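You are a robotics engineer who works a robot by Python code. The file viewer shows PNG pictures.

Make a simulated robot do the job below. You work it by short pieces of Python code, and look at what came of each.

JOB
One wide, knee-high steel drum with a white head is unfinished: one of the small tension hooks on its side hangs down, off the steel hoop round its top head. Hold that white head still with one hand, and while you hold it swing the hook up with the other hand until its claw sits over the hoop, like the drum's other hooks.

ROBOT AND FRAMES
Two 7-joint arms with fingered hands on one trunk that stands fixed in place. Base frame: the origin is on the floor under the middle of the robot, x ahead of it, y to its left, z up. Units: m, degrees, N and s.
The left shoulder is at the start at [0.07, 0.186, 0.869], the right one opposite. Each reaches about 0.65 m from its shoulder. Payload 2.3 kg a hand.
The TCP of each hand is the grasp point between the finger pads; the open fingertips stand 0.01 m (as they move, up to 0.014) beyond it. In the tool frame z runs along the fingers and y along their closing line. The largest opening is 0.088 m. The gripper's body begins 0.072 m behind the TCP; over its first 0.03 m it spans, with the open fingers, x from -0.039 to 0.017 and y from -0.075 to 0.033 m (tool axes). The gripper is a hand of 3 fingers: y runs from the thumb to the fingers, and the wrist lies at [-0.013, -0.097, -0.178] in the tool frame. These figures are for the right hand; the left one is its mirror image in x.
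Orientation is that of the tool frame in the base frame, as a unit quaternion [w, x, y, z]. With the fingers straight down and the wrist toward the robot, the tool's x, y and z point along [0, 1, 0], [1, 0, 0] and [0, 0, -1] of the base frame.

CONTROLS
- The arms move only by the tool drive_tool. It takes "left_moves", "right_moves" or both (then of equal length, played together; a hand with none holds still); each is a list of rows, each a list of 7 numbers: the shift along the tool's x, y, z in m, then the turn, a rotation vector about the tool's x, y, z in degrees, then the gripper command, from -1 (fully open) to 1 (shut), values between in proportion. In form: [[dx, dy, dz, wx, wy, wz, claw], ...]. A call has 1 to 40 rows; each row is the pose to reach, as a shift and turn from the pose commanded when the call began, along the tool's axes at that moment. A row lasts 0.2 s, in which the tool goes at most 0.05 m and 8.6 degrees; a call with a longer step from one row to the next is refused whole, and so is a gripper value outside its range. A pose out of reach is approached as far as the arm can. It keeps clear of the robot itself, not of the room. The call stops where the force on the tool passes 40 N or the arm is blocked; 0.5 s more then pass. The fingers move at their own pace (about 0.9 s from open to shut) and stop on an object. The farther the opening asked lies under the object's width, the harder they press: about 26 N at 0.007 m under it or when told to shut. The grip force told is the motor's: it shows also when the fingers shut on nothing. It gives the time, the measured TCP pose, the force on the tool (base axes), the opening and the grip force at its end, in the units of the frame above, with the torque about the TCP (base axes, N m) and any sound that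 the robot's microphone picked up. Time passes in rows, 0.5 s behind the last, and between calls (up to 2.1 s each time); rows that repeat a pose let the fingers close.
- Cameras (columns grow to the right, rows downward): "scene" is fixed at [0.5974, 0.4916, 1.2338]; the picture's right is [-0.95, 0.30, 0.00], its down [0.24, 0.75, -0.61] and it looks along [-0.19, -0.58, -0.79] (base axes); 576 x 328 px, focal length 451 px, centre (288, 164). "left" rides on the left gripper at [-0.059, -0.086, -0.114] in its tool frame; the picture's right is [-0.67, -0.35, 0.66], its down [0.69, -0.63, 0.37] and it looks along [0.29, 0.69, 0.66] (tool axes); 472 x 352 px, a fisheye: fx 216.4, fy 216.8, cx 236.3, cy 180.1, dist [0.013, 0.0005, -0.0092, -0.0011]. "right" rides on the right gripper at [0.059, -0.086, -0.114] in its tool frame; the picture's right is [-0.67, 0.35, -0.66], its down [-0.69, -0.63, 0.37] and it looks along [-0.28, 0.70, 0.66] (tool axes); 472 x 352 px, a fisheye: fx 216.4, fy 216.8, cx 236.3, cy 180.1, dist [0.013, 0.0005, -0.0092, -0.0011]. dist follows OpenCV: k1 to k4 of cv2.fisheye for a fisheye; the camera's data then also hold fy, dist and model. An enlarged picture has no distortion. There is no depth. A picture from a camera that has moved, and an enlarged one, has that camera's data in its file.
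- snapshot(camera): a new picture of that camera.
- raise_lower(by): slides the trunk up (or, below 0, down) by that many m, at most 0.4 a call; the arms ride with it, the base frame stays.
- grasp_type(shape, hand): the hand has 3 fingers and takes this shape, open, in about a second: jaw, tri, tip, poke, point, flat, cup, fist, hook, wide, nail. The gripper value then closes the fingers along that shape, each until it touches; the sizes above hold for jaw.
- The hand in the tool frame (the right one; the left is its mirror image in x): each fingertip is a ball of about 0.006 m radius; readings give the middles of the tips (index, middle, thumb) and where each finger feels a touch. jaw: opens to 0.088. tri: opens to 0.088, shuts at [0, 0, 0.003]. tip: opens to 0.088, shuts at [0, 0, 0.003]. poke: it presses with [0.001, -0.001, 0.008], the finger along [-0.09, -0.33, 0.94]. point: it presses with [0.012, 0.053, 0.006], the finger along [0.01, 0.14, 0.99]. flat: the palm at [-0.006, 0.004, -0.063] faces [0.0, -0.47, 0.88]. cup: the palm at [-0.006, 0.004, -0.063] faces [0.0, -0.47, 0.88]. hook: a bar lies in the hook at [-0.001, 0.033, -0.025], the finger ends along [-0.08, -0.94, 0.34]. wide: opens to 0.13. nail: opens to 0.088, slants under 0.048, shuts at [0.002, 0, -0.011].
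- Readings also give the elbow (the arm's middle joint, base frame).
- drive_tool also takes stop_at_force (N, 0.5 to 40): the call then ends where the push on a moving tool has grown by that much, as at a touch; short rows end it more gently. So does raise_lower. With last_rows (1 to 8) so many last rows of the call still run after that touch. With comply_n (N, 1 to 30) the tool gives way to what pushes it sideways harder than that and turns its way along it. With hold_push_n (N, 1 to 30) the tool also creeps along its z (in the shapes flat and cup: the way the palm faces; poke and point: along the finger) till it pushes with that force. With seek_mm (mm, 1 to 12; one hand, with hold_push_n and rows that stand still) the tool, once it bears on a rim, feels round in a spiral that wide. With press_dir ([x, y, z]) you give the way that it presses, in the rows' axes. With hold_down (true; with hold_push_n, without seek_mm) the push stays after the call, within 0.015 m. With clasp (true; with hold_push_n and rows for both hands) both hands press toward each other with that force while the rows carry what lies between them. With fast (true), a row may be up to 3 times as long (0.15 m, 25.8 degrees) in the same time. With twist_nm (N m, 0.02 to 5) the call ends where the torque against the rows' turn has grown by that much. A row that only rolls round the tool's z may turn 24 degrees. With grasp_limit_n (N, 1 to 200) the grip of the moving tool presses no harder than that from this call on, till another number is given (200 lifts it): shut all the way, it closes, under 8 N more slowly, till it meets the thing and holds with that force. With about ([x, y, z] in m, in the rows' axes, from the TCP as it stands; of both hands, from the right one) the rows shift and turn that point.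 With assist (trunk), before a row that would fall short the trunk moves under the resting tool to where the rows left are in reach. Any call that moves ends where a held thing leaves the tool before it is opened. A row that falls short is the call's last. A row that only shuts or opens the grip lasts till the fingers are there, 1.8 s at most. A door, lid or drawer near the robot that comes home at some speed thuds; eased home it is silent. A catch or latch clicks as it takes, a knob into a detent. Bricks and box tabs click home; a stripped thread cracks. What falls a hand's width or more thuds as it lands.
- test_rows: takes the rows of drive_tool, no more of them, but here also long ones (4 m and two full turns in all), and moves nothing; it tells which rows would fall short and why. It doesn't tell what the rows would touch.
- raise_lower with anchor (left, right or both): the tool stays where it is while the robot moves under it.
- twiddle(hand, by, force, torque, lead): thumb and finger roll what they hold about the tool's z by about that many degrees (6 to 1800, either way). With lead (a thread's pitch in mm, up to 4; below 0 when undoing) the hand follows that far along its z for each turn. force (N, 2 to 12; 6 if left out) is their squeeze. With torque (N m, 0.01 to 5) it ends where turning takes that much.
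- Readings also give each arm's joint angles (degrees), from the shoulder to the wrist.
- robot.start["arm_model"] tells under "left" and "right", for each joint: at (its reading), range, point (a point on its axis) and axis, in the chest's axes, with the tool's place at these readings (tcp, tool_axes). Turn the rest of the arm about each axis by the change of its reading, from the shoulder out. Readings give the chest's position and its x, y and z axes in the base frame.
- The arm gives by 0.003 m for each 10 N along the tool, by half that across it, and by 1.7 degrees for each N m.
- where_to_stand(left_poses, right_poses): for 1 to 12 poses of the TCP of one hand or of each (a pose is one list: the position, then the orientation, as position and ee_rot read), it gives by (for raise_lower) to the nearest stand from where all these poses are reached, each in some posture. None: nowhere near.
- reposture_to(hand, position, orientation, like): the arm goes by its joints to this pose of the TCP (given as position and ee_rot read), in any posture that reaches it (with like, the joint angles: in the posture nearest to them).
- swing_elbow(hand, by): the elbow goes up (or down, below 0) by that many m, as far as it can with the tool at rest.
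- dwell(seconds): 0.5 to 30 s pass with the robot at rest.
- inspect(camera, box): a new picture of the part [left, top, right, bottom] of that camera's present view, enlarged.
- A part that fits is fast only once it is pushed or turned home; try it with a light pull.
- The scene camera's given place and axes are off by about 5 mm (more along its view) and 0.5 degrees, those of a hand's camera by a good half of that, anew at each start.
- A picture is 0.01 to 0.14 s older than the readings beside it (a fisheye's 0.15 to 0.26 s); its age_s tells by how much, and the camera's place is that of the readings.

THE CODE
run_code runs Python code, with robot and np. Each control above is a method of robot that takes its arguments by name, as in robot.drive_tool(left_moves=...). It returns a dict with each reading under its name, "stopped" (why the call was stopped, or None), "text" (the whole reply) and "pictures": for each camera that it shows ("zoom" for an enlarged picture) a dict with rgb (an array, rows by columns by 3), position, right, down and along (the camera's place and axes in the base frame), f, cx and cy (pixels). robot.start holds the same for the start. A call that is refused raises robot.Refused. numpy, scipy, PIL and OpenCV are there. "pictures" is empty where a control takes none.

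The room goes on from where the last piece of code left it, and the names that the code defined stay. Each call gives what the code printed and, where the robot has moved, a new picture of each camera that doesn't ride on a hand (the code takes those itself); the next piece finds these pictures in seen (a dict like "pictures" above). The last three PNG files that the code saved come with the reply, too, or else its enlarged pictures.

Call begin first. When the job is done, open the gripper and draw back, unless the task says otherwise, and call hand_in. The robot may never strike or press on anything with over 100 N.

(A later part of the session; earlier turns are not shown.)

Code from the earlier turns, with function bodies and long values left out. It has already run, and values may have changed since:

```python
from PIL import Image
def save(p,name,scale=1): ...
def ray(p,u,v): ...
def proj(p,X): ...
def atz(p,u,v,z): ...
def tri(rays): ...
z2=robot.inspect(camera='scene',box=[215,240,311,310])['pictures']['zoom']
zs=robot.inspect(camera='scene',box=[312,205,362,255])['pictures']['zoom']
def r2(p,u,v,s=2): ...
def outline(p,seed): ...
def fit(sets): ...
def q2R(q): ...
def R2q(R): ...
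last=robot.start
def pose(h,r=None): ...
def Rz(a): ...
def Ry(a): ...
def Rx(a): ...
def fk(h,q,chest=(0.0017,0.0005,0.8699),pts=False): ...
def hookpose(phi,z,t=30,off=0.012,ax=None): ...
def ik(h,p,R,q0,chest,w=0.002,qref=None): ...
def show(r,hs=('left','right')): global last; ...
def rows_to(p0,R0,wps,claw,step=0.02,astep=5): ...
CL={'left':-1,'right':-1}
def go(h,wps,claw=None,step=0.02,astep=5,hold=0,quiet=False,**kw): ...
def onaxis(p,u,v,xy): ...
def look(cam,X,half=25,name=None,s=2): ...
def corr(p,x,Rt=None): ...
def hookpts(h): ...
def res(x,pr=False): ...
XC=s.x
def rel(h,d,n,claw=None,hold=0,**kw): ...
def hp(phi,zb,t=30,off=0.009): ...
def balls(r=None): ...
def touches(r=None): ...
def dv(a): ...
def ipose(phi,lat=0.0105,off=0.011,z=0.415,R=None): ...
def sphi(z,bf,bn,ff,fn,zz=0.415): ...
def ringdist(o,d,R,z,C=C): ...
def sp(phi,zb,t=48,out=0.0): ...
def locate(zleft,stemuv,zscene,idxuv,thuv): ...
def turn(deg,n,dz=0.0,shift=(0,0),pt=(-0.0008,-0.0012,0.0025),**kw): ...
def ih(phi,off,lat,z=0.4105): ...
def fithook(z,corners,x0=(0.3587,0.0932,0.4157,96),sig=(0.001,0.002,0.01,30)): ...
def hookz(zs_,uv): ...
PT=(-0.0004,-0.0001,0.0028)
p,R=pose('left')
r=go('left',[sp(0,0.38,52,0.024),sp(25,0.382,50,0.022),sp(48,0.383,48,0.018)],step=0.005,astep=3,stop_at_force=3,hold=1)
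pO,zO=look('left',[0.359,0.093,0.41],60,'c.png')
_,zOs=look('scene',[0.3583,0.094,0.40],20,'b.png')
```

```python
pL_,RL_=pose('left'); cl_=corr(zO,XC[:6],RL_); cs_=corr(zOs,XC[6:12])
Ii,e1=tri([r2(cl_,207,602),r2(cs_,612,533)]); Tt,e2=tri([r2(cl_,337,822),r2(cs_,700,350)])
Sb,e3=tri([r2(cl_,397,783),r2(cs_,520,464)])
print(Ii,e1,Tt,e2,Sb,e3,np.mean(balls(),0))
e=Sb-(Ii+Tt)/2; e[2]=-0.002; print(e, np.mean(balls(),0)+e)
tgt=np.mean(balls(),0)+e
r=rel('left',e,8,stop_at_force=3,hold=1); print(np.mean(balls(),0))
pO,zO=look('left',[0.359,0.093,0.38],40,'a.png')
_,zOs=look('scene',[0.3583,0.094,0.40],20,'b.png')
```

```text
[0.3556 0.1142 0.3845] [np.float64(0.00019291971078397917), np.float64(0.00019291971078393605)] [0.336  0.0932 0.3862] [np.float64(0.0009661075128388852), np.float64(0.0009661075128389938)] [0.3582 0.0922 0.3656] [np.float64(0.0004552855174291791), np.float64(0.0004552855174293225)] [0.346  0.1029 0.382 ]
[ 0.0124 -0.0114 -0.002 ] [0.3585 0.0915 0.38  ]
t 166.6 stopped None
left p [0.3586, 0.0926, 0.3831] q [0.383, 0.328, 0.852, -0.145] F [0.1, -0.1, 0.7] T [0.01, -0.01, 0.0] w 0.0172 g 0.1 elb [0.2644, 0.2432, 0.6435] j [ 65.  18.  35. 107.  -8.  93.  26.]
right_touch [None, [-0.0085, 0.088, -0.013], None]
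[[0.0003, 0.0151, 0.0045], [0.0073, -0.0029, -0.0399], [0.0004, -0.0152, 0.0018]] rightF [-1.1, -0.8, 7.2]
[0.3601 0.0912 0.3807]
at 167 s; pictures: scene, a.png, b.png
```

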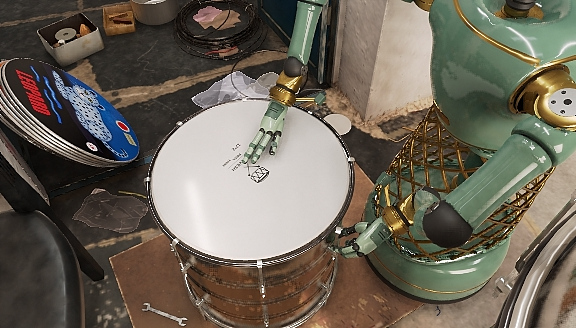

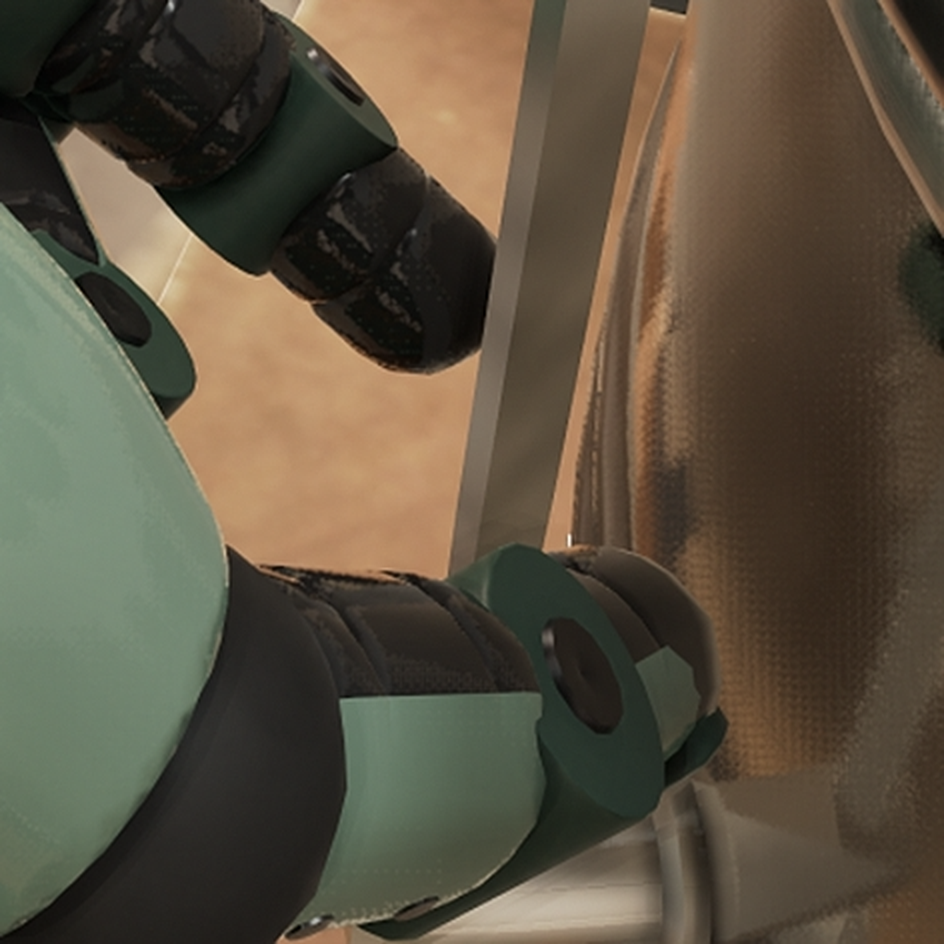

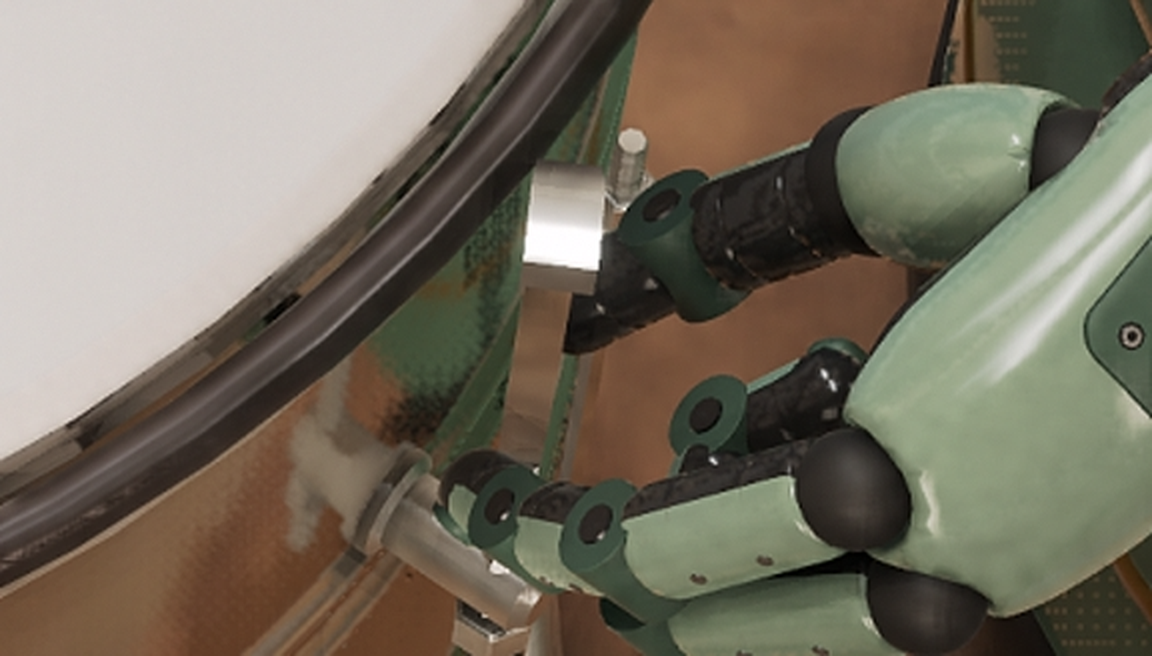

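```python
r=robot.drive_tool(left_moves=[[0,0,0,0,0,0,1]]*4,grasp_limit_n=9); CL['left']=1; show(r); print(r['left_fingertips'],balls(),touches())
_,z=look('scene',[0.3583,0.094,0.40],20,'a.png')
r=rel('left',[0,0,0.007],9,stop_at_force=2.5,hold=1)
t=last['left_touch']; PT=(np.array(t[0])+np.array(t[2]))/2; print(PT)
r=turn(-20,10,dz=0.0,pt=PT,stop_at_force=4); print(touches())
pO,zO=look('left',[0.362,0.093,0.42],55,'c.png')
_,zOs=look('scene',[0.3583,0.094,0.40],20,'b.png')
```

```text
t 168.3 stopped None
left p [0.3588, 0.0923, 0.3832] q [0.382, 0.327, 0.852, -0.146] F [2.1, 0.1, 0.2] T [-0.01, -0.03, 0.0] w 0.0 g 8.8 elb [0.2644, 0.2432, 0.6435] j [ 65.  18.  35. 107.  -8.  93.  26.]
right p [0.4299, -0.1687, 0.411] q [0.054, 0.419, 0.898, 0.121] F [-1.8, -0.1, 6.8] T [0.32, -0.52, 0.06] w 0.0001 g 0.1 elb [0.237, -0.3399, 0.7324] j [ 88.  46.  36.  92. -73.  19. -16.]
left_touch [[-0.0028, 0.0001, 0.001], None, [-0.0003, -0.0016, 0.0027]]
right_touch [None, [-0.0086, 0.0891, -0.0129], None]
[[-0.0031, 0.0025, 0.0038], [0.0072, -0.0027, -0.0458], [0.0008, -0.0062, 0.0015]] (array([0.3641, 0.0909, 0.383 ]), array([0.3551, 0.0873, 0.3816])) [array([0.3608, 0.0906, 0.3846]), None, array([0.3594, 0.0896, 0.3816])]
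t 170.2 stopped stopped in row 7 (left hand): the force on the tool changed by as much as was asked; the commanded pose now lies on the row's line, as far along as the tool got
left p [0.3601, 0.0925, 0.3858] q [0.383, 0.328, 0.852, -0.145] F [1.5, -0.2, -1.3] T [0.03, -0.01, -0.03] w 0.0 g 9.0 elb [0.2633, 0.2421, 0.6479] j [ 65.  18.  35. 108.  -8.  93.  26.]
left_touch [[-0.0012, 0.0004, 0.0029], None, [-0.0002, -0.0024, 0.003]]
right_touch [None, [-0.0099, 0.0885, -0.0132], None]
[[-0.0007, 0.0033, 0.0025], [0.0071, -0.0022, -0.0491], [0.0, -0.0054, 0.0026]] rightF [-1.7, -0.5, 7.7]
[-0.0007 -0.001   0.0029]
t 172.9 stopped None
left p [0.3595, 0.0941, 0.3854] q [0.35, 0.469, 0.784, -0.209] F [0.8, -1.0, -1.8] T [0.0, 0.0, -0.01] w 0.0 g 9.0 elb [0.2721, 0.2651, 0.6773] j [ 74.  22.  23. 108. -25.  77.  28.]
left_touch [[-0.0011, -0.0006, 0.0028], None, [-0.0014, -0.0018, 0.0025]]
right_touch [None, [-0.0093, 0.0874, -0.0111], None]
[[-0.0012, 0.0032, 0.0049], [0.0071, -0.0022, -0.0491], [-0.0013, -0.0055, 0.0014]] c [0.3599 0.0913 0.384 ] rightF [-1.7, -0.4, 9.2]
[array([0.3603, 0.0913, 0.3843]), None, array([0.3592, 0.0908, 0.3848])]
at 173 s; pictures: scene, a.png, c.png, b.png
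```

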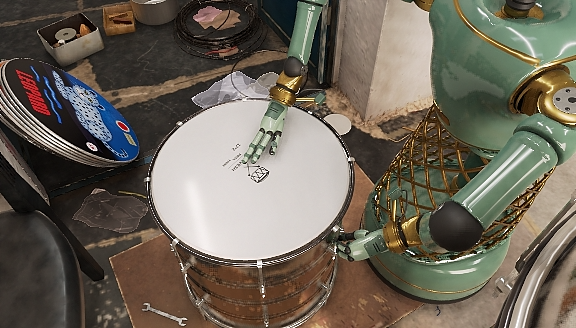

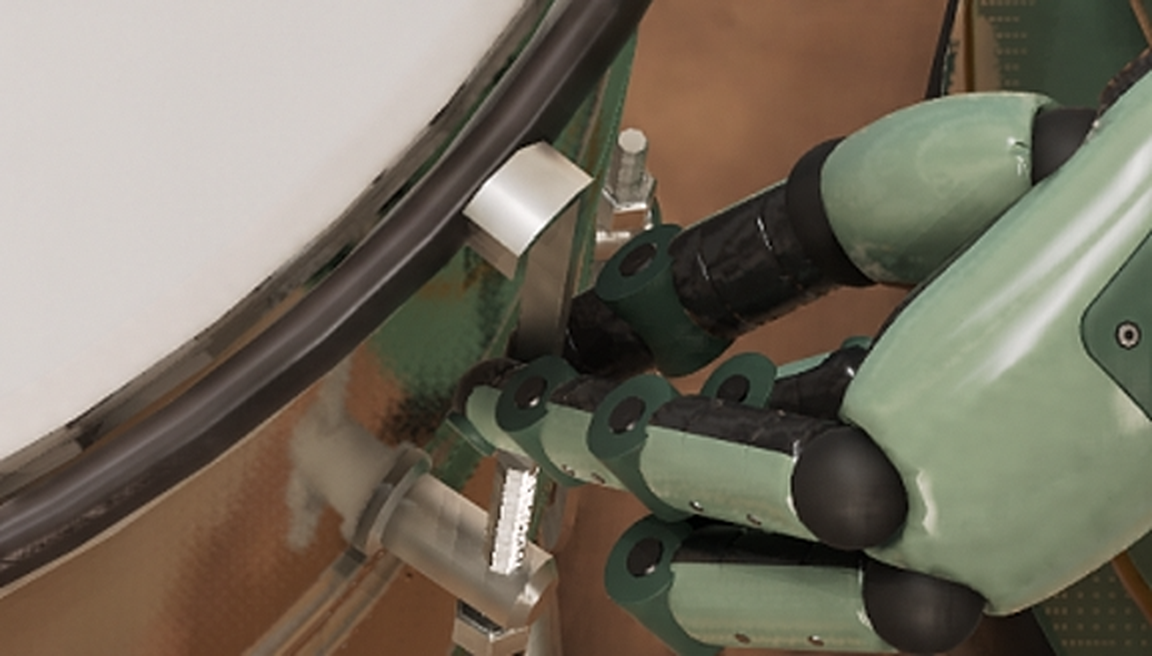

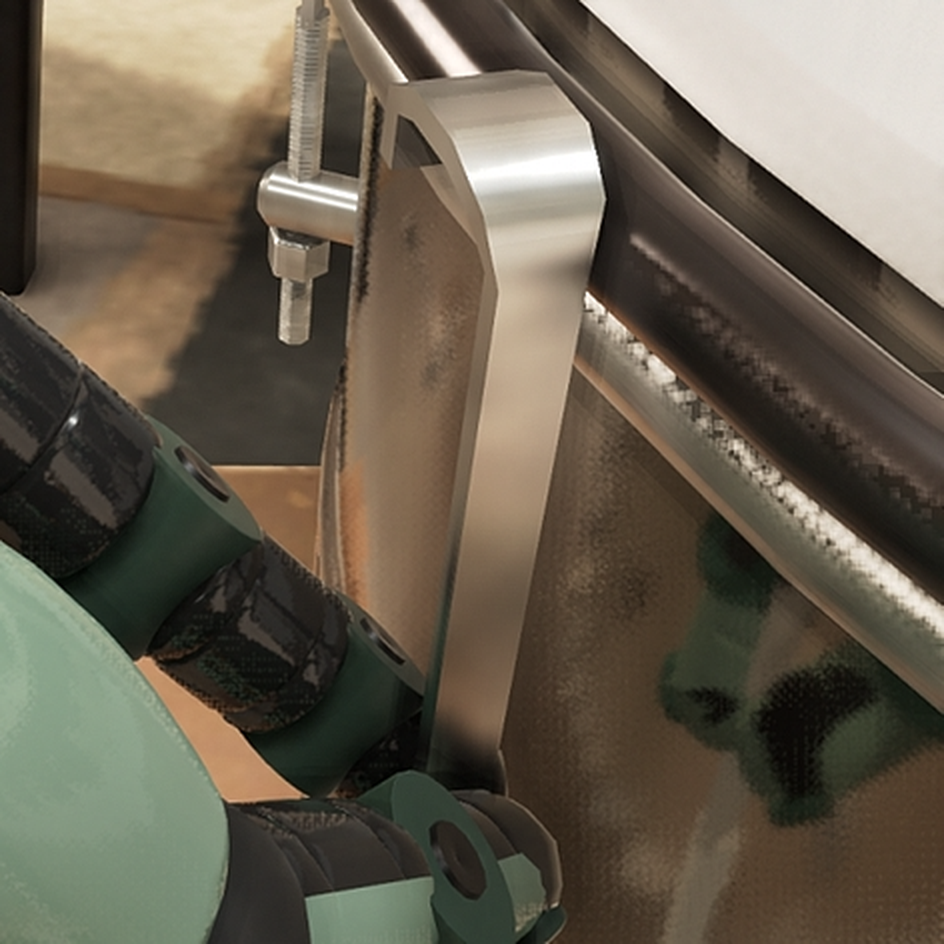

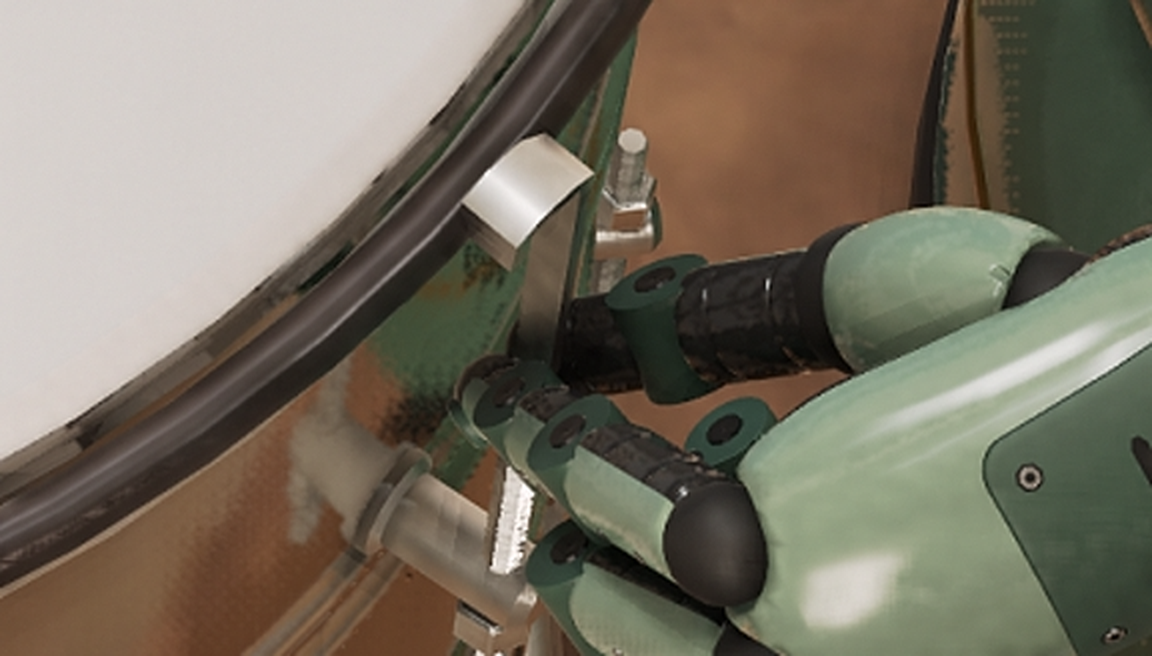

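```python
print(sphi(zOs,(545,133),(593,172),(462,203),(517,249),0.446),hookz(zOs,(569,152)))
r=turn(-18,10,dz=0.001,pt=PT,stop_at_force=4); print(touches())
pO,zO=look('left',[0.362,0.093,0.42],55,'c.png')
_,zOs=look('scene',[0.3583,0.094,0.40],20,'b.png')
```

```text
(np.float64(26.633309289508396), np.float64(0.014511040845930872), array([0.3587, 0.0922, 0.446 ])) [0.3592 0.093  0.4478]
t 175.4 stopped None
left p [0.3603, 0.0936, 0.3857] q [0.311, 0.585, 0.702, -0.261] F [-0.1, 0.1, -1.9] T [0.02, -0.02, 0.02] w 0.0 g 8.7 elb [0.28, 0.2683, 0.6967] j [ 80.  23.  14. 102. -44.  63.  35.]
left_touch [[-0.0024, 0.0002, 0.0046], None, [-0.0002, -0.003, 0.0015]]
right_touch [None, [-0.009, 0.0871, -0.0129], None]
[[-0.0016, 0.0039, 0.0027], [0.0071, -0.0022, -0.0491], [-0.0024, -0.0071, 0.0023]] c [0.3598 0.0908 0.3842] rightF [-1.0, 0.1, 7.8]
[array([0.3614, 0.0887, 0.3844]), None, array([0.3576, 0.0918, 0.3849])]
at 175 s; pictures: scene, c.png, b.png
```

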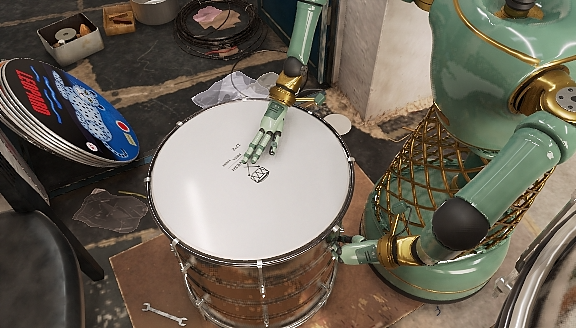

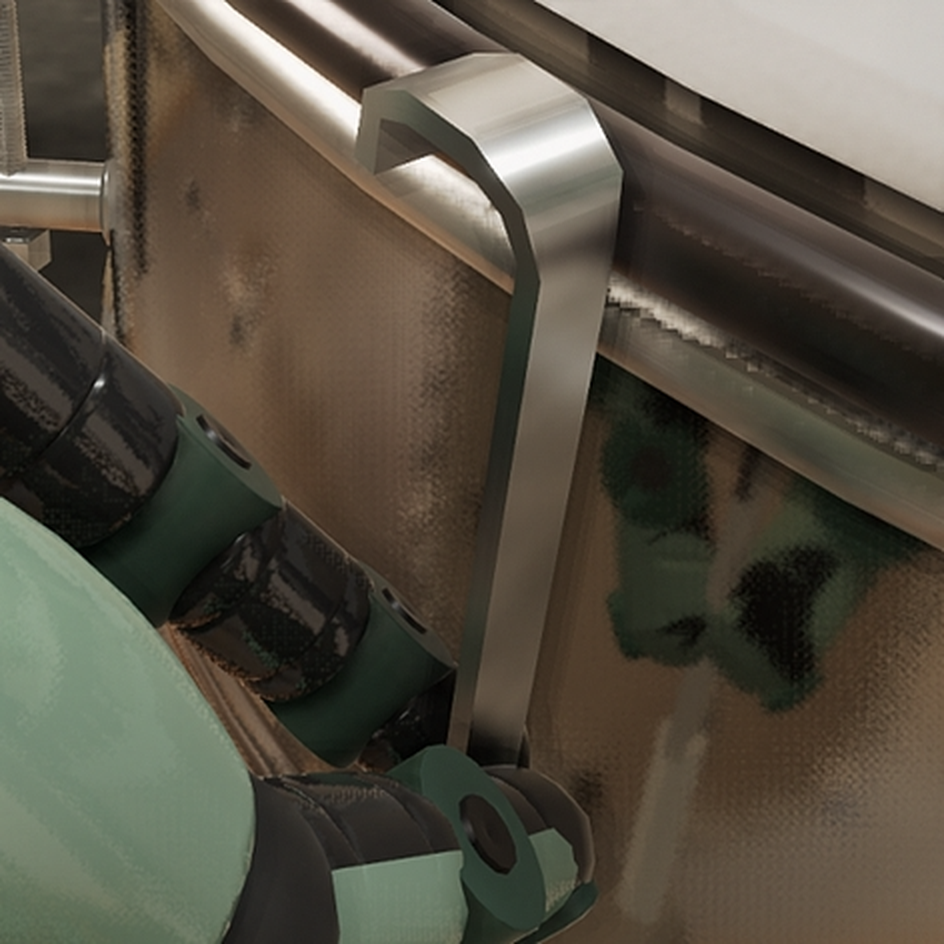

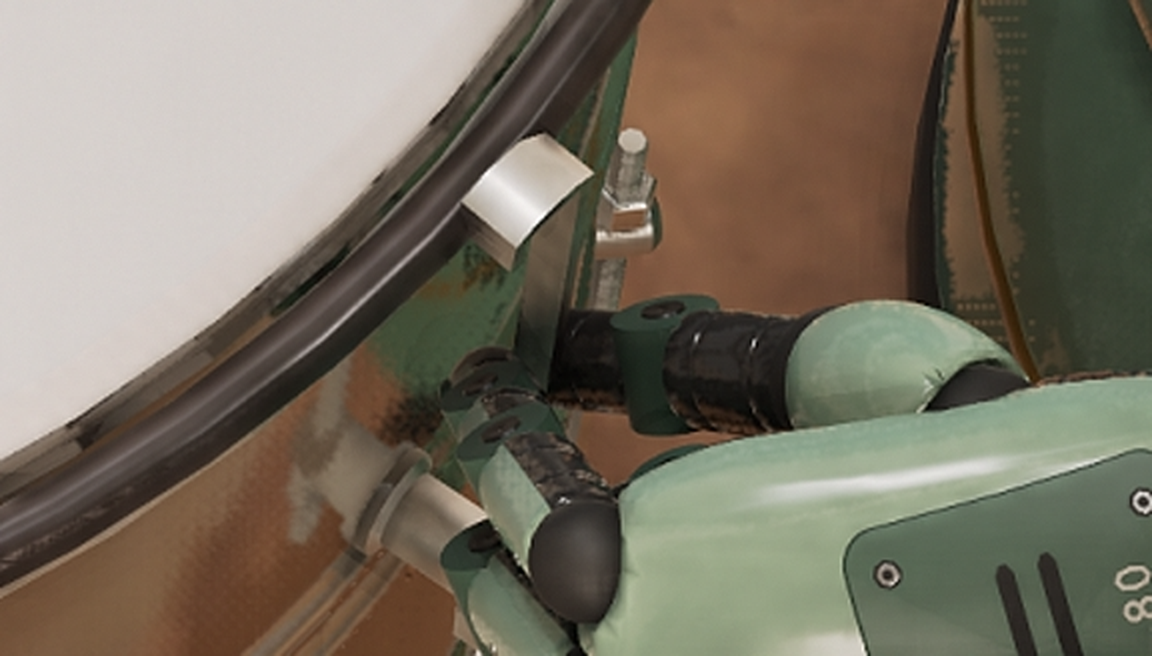

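```python
zO10,zOs10=zO,zOs; R10=pose('left')[1]
r=turn(18,8,dz=0.0,pt=PT,stop_at_force=5); print(touches())
_,za=look('scene',[0.3583,0.094,0.39],20,'a.png')
r=robot.drive_tool(left_moves=[[0,0,0,0,0,0,1]]*2,grasp_limit_n=14); show(r,('left',))
r=rel('left',[0,0,0.008],16,stop_at_force=5,hold=1); print(touches())
pO,zO=look('left',[0.362,0.093,0.42],55,'c.png')
_,zOs=look('scene',[0.3583,0.094,0.39],20,'b.png')
```

```text
t 177.5 stopped None
left p [0.3602, 0.0922, 0.3871] q [0.348, 0.469, 0.784, -0.212] F [0.5, -0.9, -2.1] T [0.04, 0.0, 0.01] w 0.0 g 9.3 elb [0.2733, 0.2629, 0.6801] j [ 74.  22.  22. 108. -25.  77.  28.]
left_touch [[-0.0012, 0.0004, 0.003], None, [-0.0001, -0.0017, 0.002]]
right_touch [None, [-0.0086, 0.0879, -0.0135], None]
[[-0.0007, 0.0031, 0.0033], [0.0071, -0.0022, -0.0491], [-0.0002, -0.0065, 0.0017]] c [0.3606 0.0894 0.3857] rightF [-0.1, 0.8, 6.9]
[array([0.362 , 0.0897, 0.386 ]), None, array([0.3594, 0.09  , 0.3858])]
t 178.3 stopped None
left p [0.3604, 0.092, 0.3871] q [0.347, 0.47, 0.783, -0.213] F [1.0, -0.5, -1.5] T [0.03, -0.01, 0.0] w 0.0 g 14.1 elb [0.2733, 0.2629, 0.6801] j [ 74.  22.  22. 108. -25.  77.  28.]
left_touch [[-0.001, 0.0001, 0.0031], None, [0.0004, -0.0036, 0.002]]
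right_touch [None, [-0.0087, 0.0874, -0.0132], None]
t 180.0 stopped stopped in row 6 (left hand): the force on the tool changed by as much as was asked; the commanded pose now lies on the row's line, as far along as the tool got
left p [0.3613, 0.0933, 0.3878] q [0.351, 0.466, 0.784, -0.211] F [0.4, -1.5, -3.9] T [-0.02, -0.01, 0.01] w 0.0 g 14.4 elb [0.2707, 0.2623, 0.6759] j [ 74.  22.  23. 108. -25.  78.  28.]
left_touch [[-0.0011, -0.0003, 0.0032], None, [0.0001, -0.002, 0.0019]]
right_touch [None, [-0.0094, 0.0877, -0.0134], None]
[[-0.0007, 0.0031, 0.0033], [0.0071, -0.0022, -0.0491], [0.0008, -0.0063, 0.0025]] rightF [0.0, 0.7, 7.5]
[array([0.3625, 0.0904, 0.3865]), None, array([0.3602, 0.0912, 0.3865])]
at 180 s; pictures: scene, a.png, c.png, b.png
```

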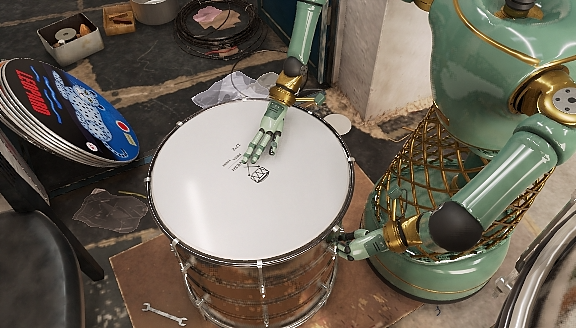

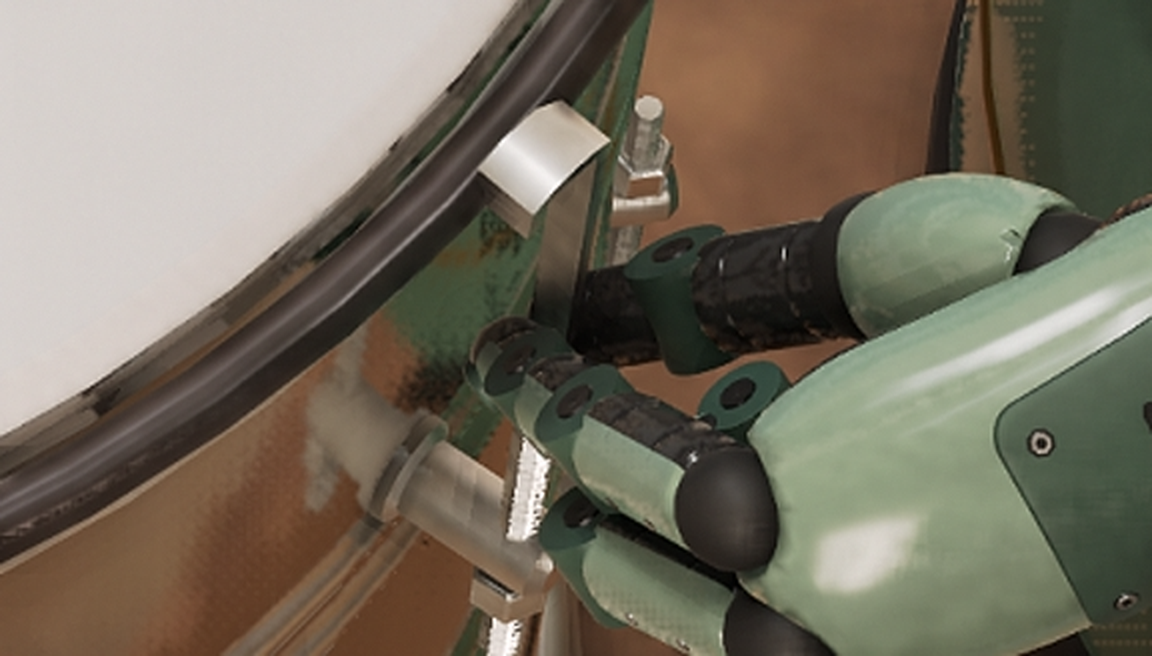

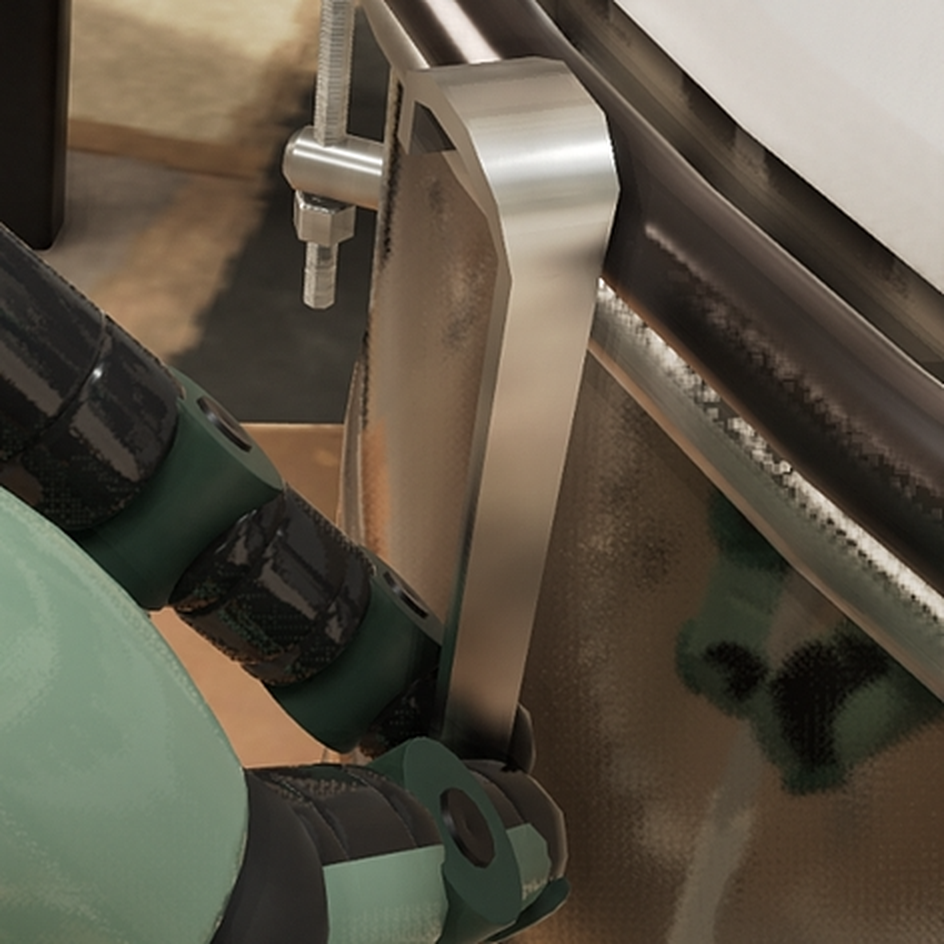

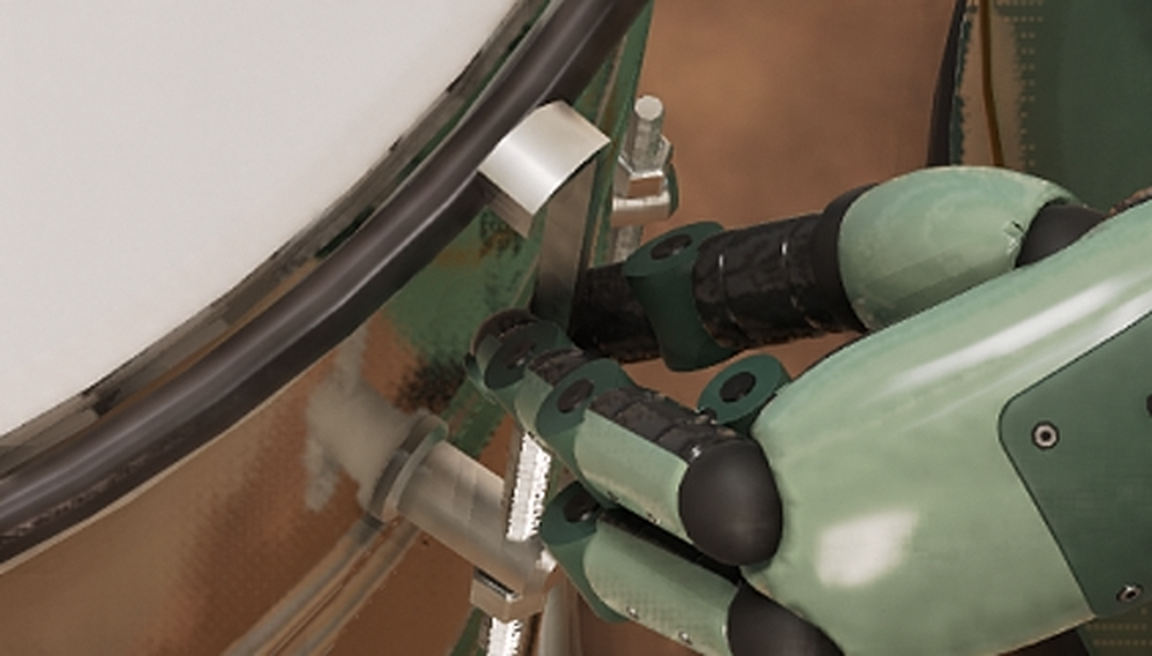

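```python
r=rel('left',[0,0,-0.0012],1,hold=1)
zn=robot.inspect(camera='scene',box=[312,205,362,255])['pictures']['zoom']
zn2=robot.inspect(camera='scene',box=[215,240,311,310])['pictures']['zoom']
def blend(a,b):
    ga=a['rgb'].mean(2); gb=b['rgb'].mean(2)
    return Image.fromarray(np.dstack([ga,gb,gb]).astype(np.uint8)).resize((1152,656),Image.LANCZOS)
blend(zs,zn).save('a.png'); blend(z2,zn2).save('b.png')
```

```text
t 180.7 stopped None
left p [0.3593, 0.0932, 0.3869] q [0.351, 0.466, 0.784, -0.211] F [0.9, -0.4, -0.6] T [0.01, -0.03, 0.02] w 0.0 g 13.7 elb [0.27, 0.2597, 0.6727] j [ 74.  22.  23. 108. -25.  78.  28.]
left_touch [[-0.0012, -0.0003, 0.0028], None, [-0.0004, -0.0018, 0.002]]
right_touch [None, [-0.0086, 0.0882, -0.0126], None]
[[-0.0007, 0.0031, 0.0033], [0.0071, -0.0022, -0.0491], [-0.0006, -0.006, 0.0015]] rightF [-1.5, -1.1, 6.3]
at 181 s; pictures: scene, a.png, b.png
```

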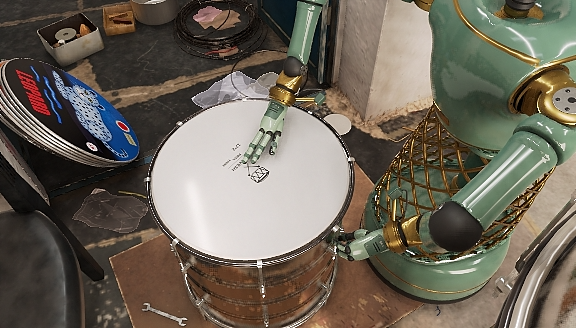

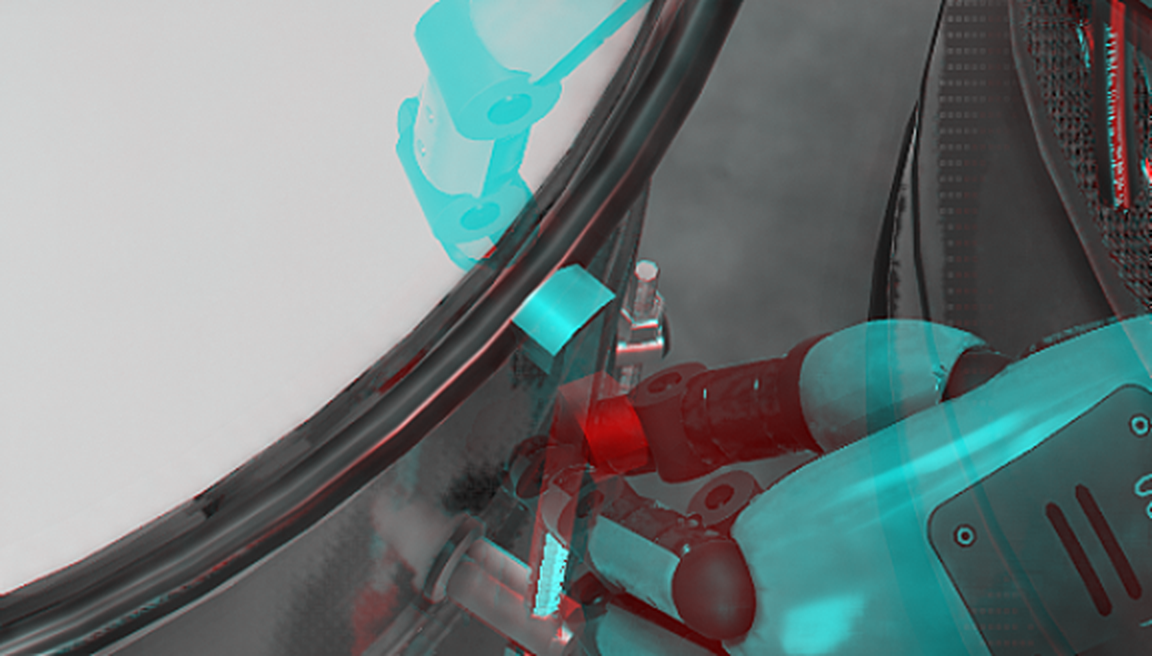

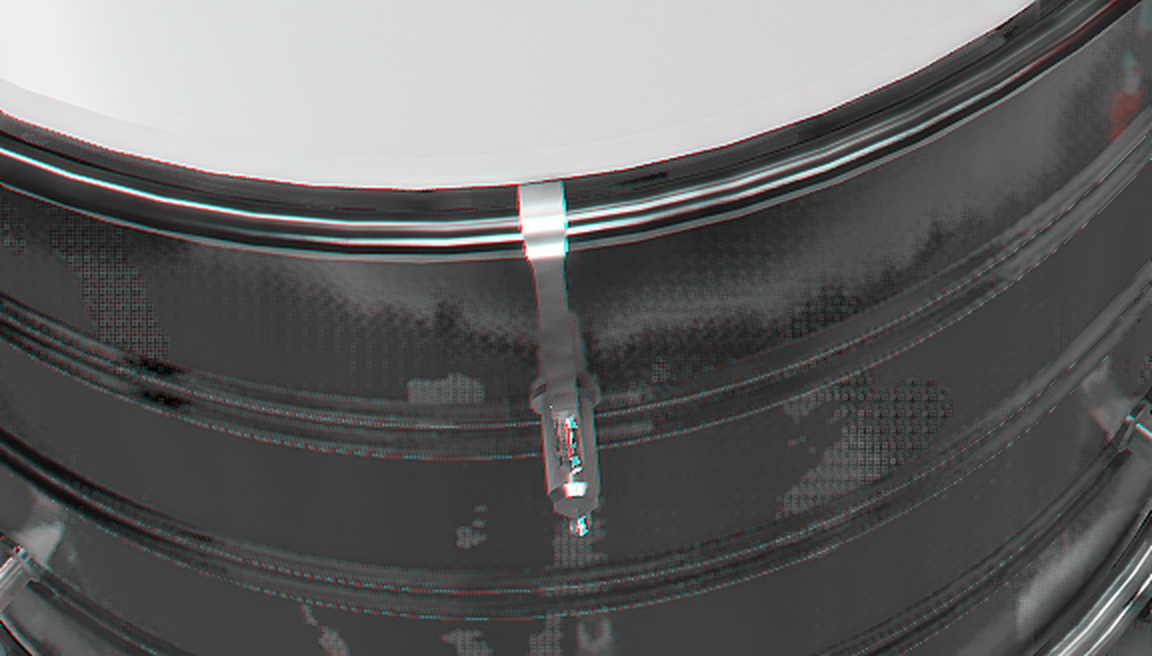

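```python
r=rel('left',[0,0,-0.007],10,stop_at_force=2,hold=1)
r=rel('left',[0,0,0],1,claw=0.6,hold=2)
p,R=pose('left')
r=go('left',[(p+0.035*dv(118),R)],step=0.004,stop_at_force=3)
_,z=look('scene',[0.3583,0.094,0.39],20,'b.png')
r=go('left',[sp(25,0.335,55,0.045)],step=0.005,astep=3,stop_at_force=3,hold=1)
pV,zV=look('left',[0.365,0.095,0.44],25,'a.png'); RV=pose('left')[1]; print(pV['position'])
_,zV2=look('left',[0.531,0.122,0.44],14,'c.png')
```

```text
t 182.5 stopped stopped in row 6 (left hand): the force on the tool changed by as much as was asked; the commanded pose now lies on the row's line, as far along as the tool got
left p [0.3599, 0.0928, 0.3845] q [0.351, 0.466, 0.784, -0.211] F [0.1, -0.4, -0.1] T [0.01, -0.04, -0.01] w 0.0 g 13.9 elb [0.2708, 0.2624, 0.6736] j [ 73.  22.  23. 108. -25.  78.  28.]
left_touch [[-0.0009, -0.0003, 0.0037], None, [-0.0001, -0.002, 0.0023]]
right_touch [None, [-0.0085, 0.0886, -0.0134], None]
[[-0.0007, 0.0031, 0.0033], [0.0071, -0.0022, -0.0491], [-0.0006, -0.006, 0.0015]] rightF [0.3, 0.8, 6.8]
t 184.1 stopped None
left p [0.3587, 0.0931, 0.3856] q [0.352, 0.466, 0.784, -0.21] F [-0.4, 0.1, -0.2] T [-0.03, 0.04, 0.0] w 0.0163 g 0.0 elb [0.2708, 0.2624, 0.6736] j [ 73.  22.  23. 108. -25.  78.  28.]
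right_touch [None, [-0.0089, 0.0876, -0.0134], None]
[[0.0006, 0.0151, 0.003], [0.009, -0.0025, -0.0392], [-0.0003, -0.0151, 0.0028]] rightF [0.1, 0.4, 6.3]
t 186.3 stopped None
left p [0.3426, 0.1232, 0.3833] q [0.352, 0.466, 0.784, -0.21] F [-0.2, 0.1, 0.5] T [0.03, -0.02, -0.02] w 0.0159 g 0.0 elb [0.2608, 0.2822, 0.6772] j [ 73.  26.  18. 110. -31.  80.  30.]
right_touch [None, [-0.0092, 0.0881, -0.0123], None]
t 189.1 stopped None
left p [0.343, 0.1367, 0.3384] q [0.386, 0.48, 0.747, -0.25] F [0.3, -0.2, 0.0] T [-0.02, 0.0, 0.0] w 0.0159 g 0.0 elb [0.2399, 0.2759, 0.633] j [ 60.  25.  17.  87. -44.  76.  46.]
right_touch [None, [-0.0095, 0.0883, -0.0136], None]
[0.2389 0.1555 0.4524]
at 189 s; pictures: scene, b.png, a.png, c.png
```

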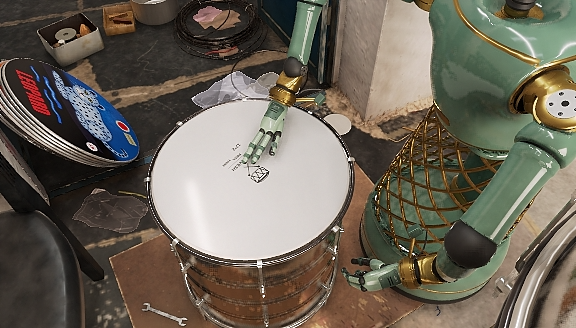

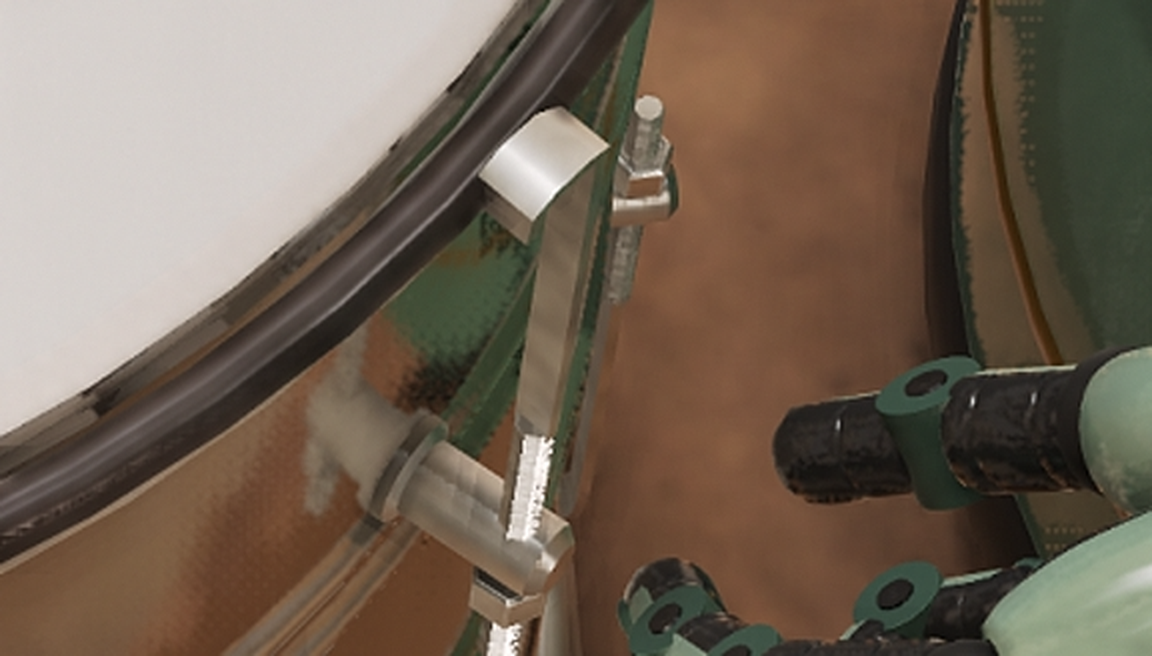

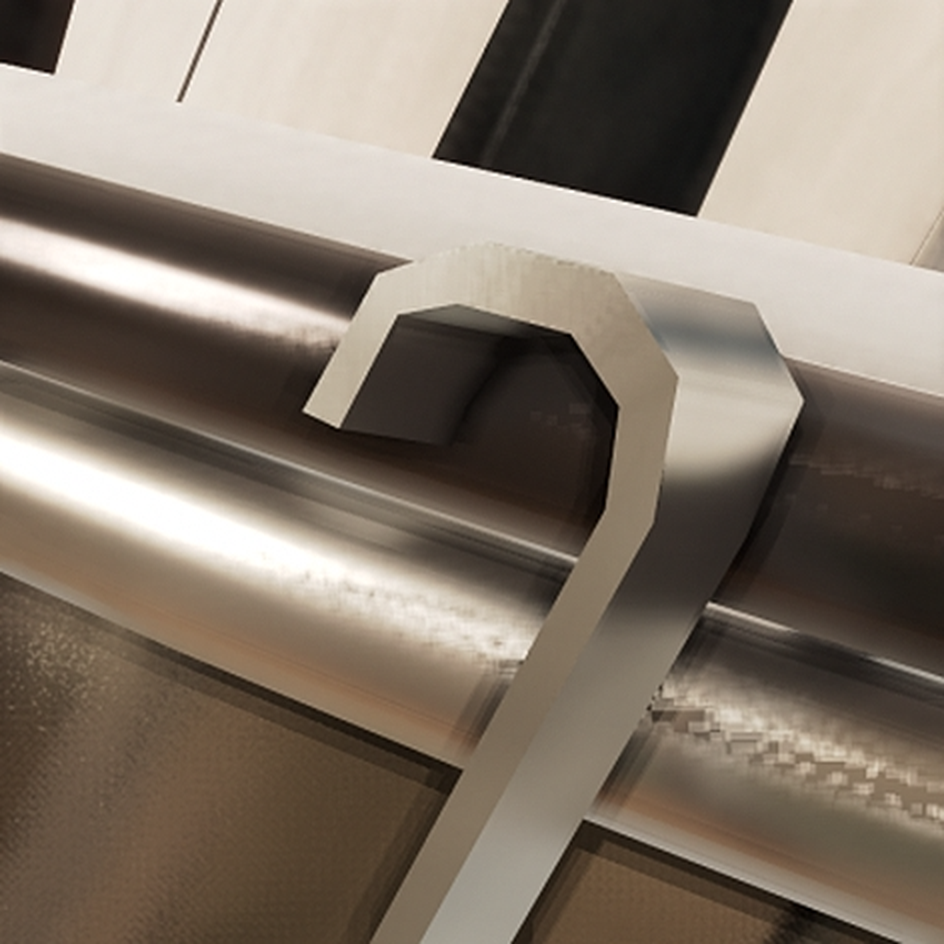

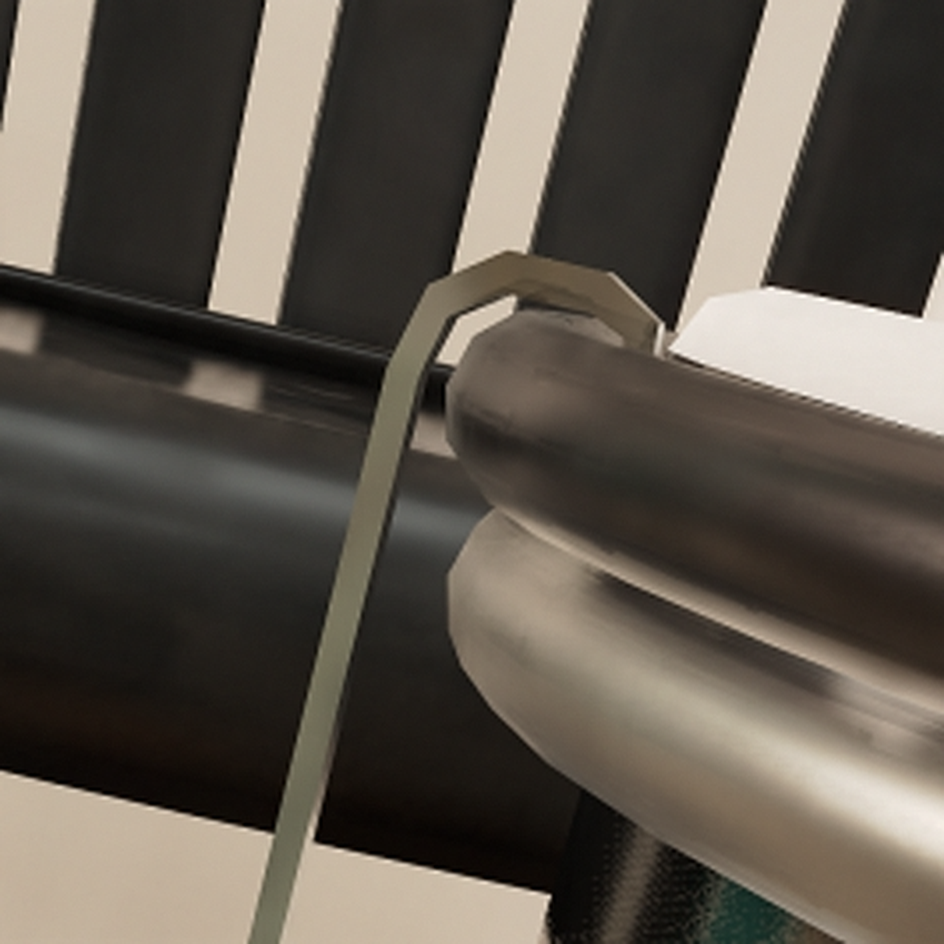

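```python
r=go('left',[sp(20,0.305,58,0.05)],step=0.005,astep=3,stop_at_force=3,hold=1)
pW,zW=look('left',[0.3585,0.093,0.33],28,'a.png'); RW=pose('left')[1]; print(pW['position'])
_,zW2=look('left',[0.533,0.128,0.335],16,'b.png')
_,zW3=look('left',[0.3585,0.093,0.425],30,'c.png')
```

```text
t 191.2 stopped None
left p [0.3429, 0.1389, 0.3051] q [0.399, 0.498, 0.718, -0.278] F [0.7, 0.7, -0.2] T [-0.01, 0.01, 0.01] w 0.0159 g 0.0 elb [0.2197, 0.2636, 0.5985] j [ 49.  22.  17.  66. -51.  73.  59.]
right_touch [None, [-0.0084, 0.088, -0.0116], None]
[0.2382 0.1729 0.4163]
at 191 s; pictures: scene, a.png, b.png, c.png
```

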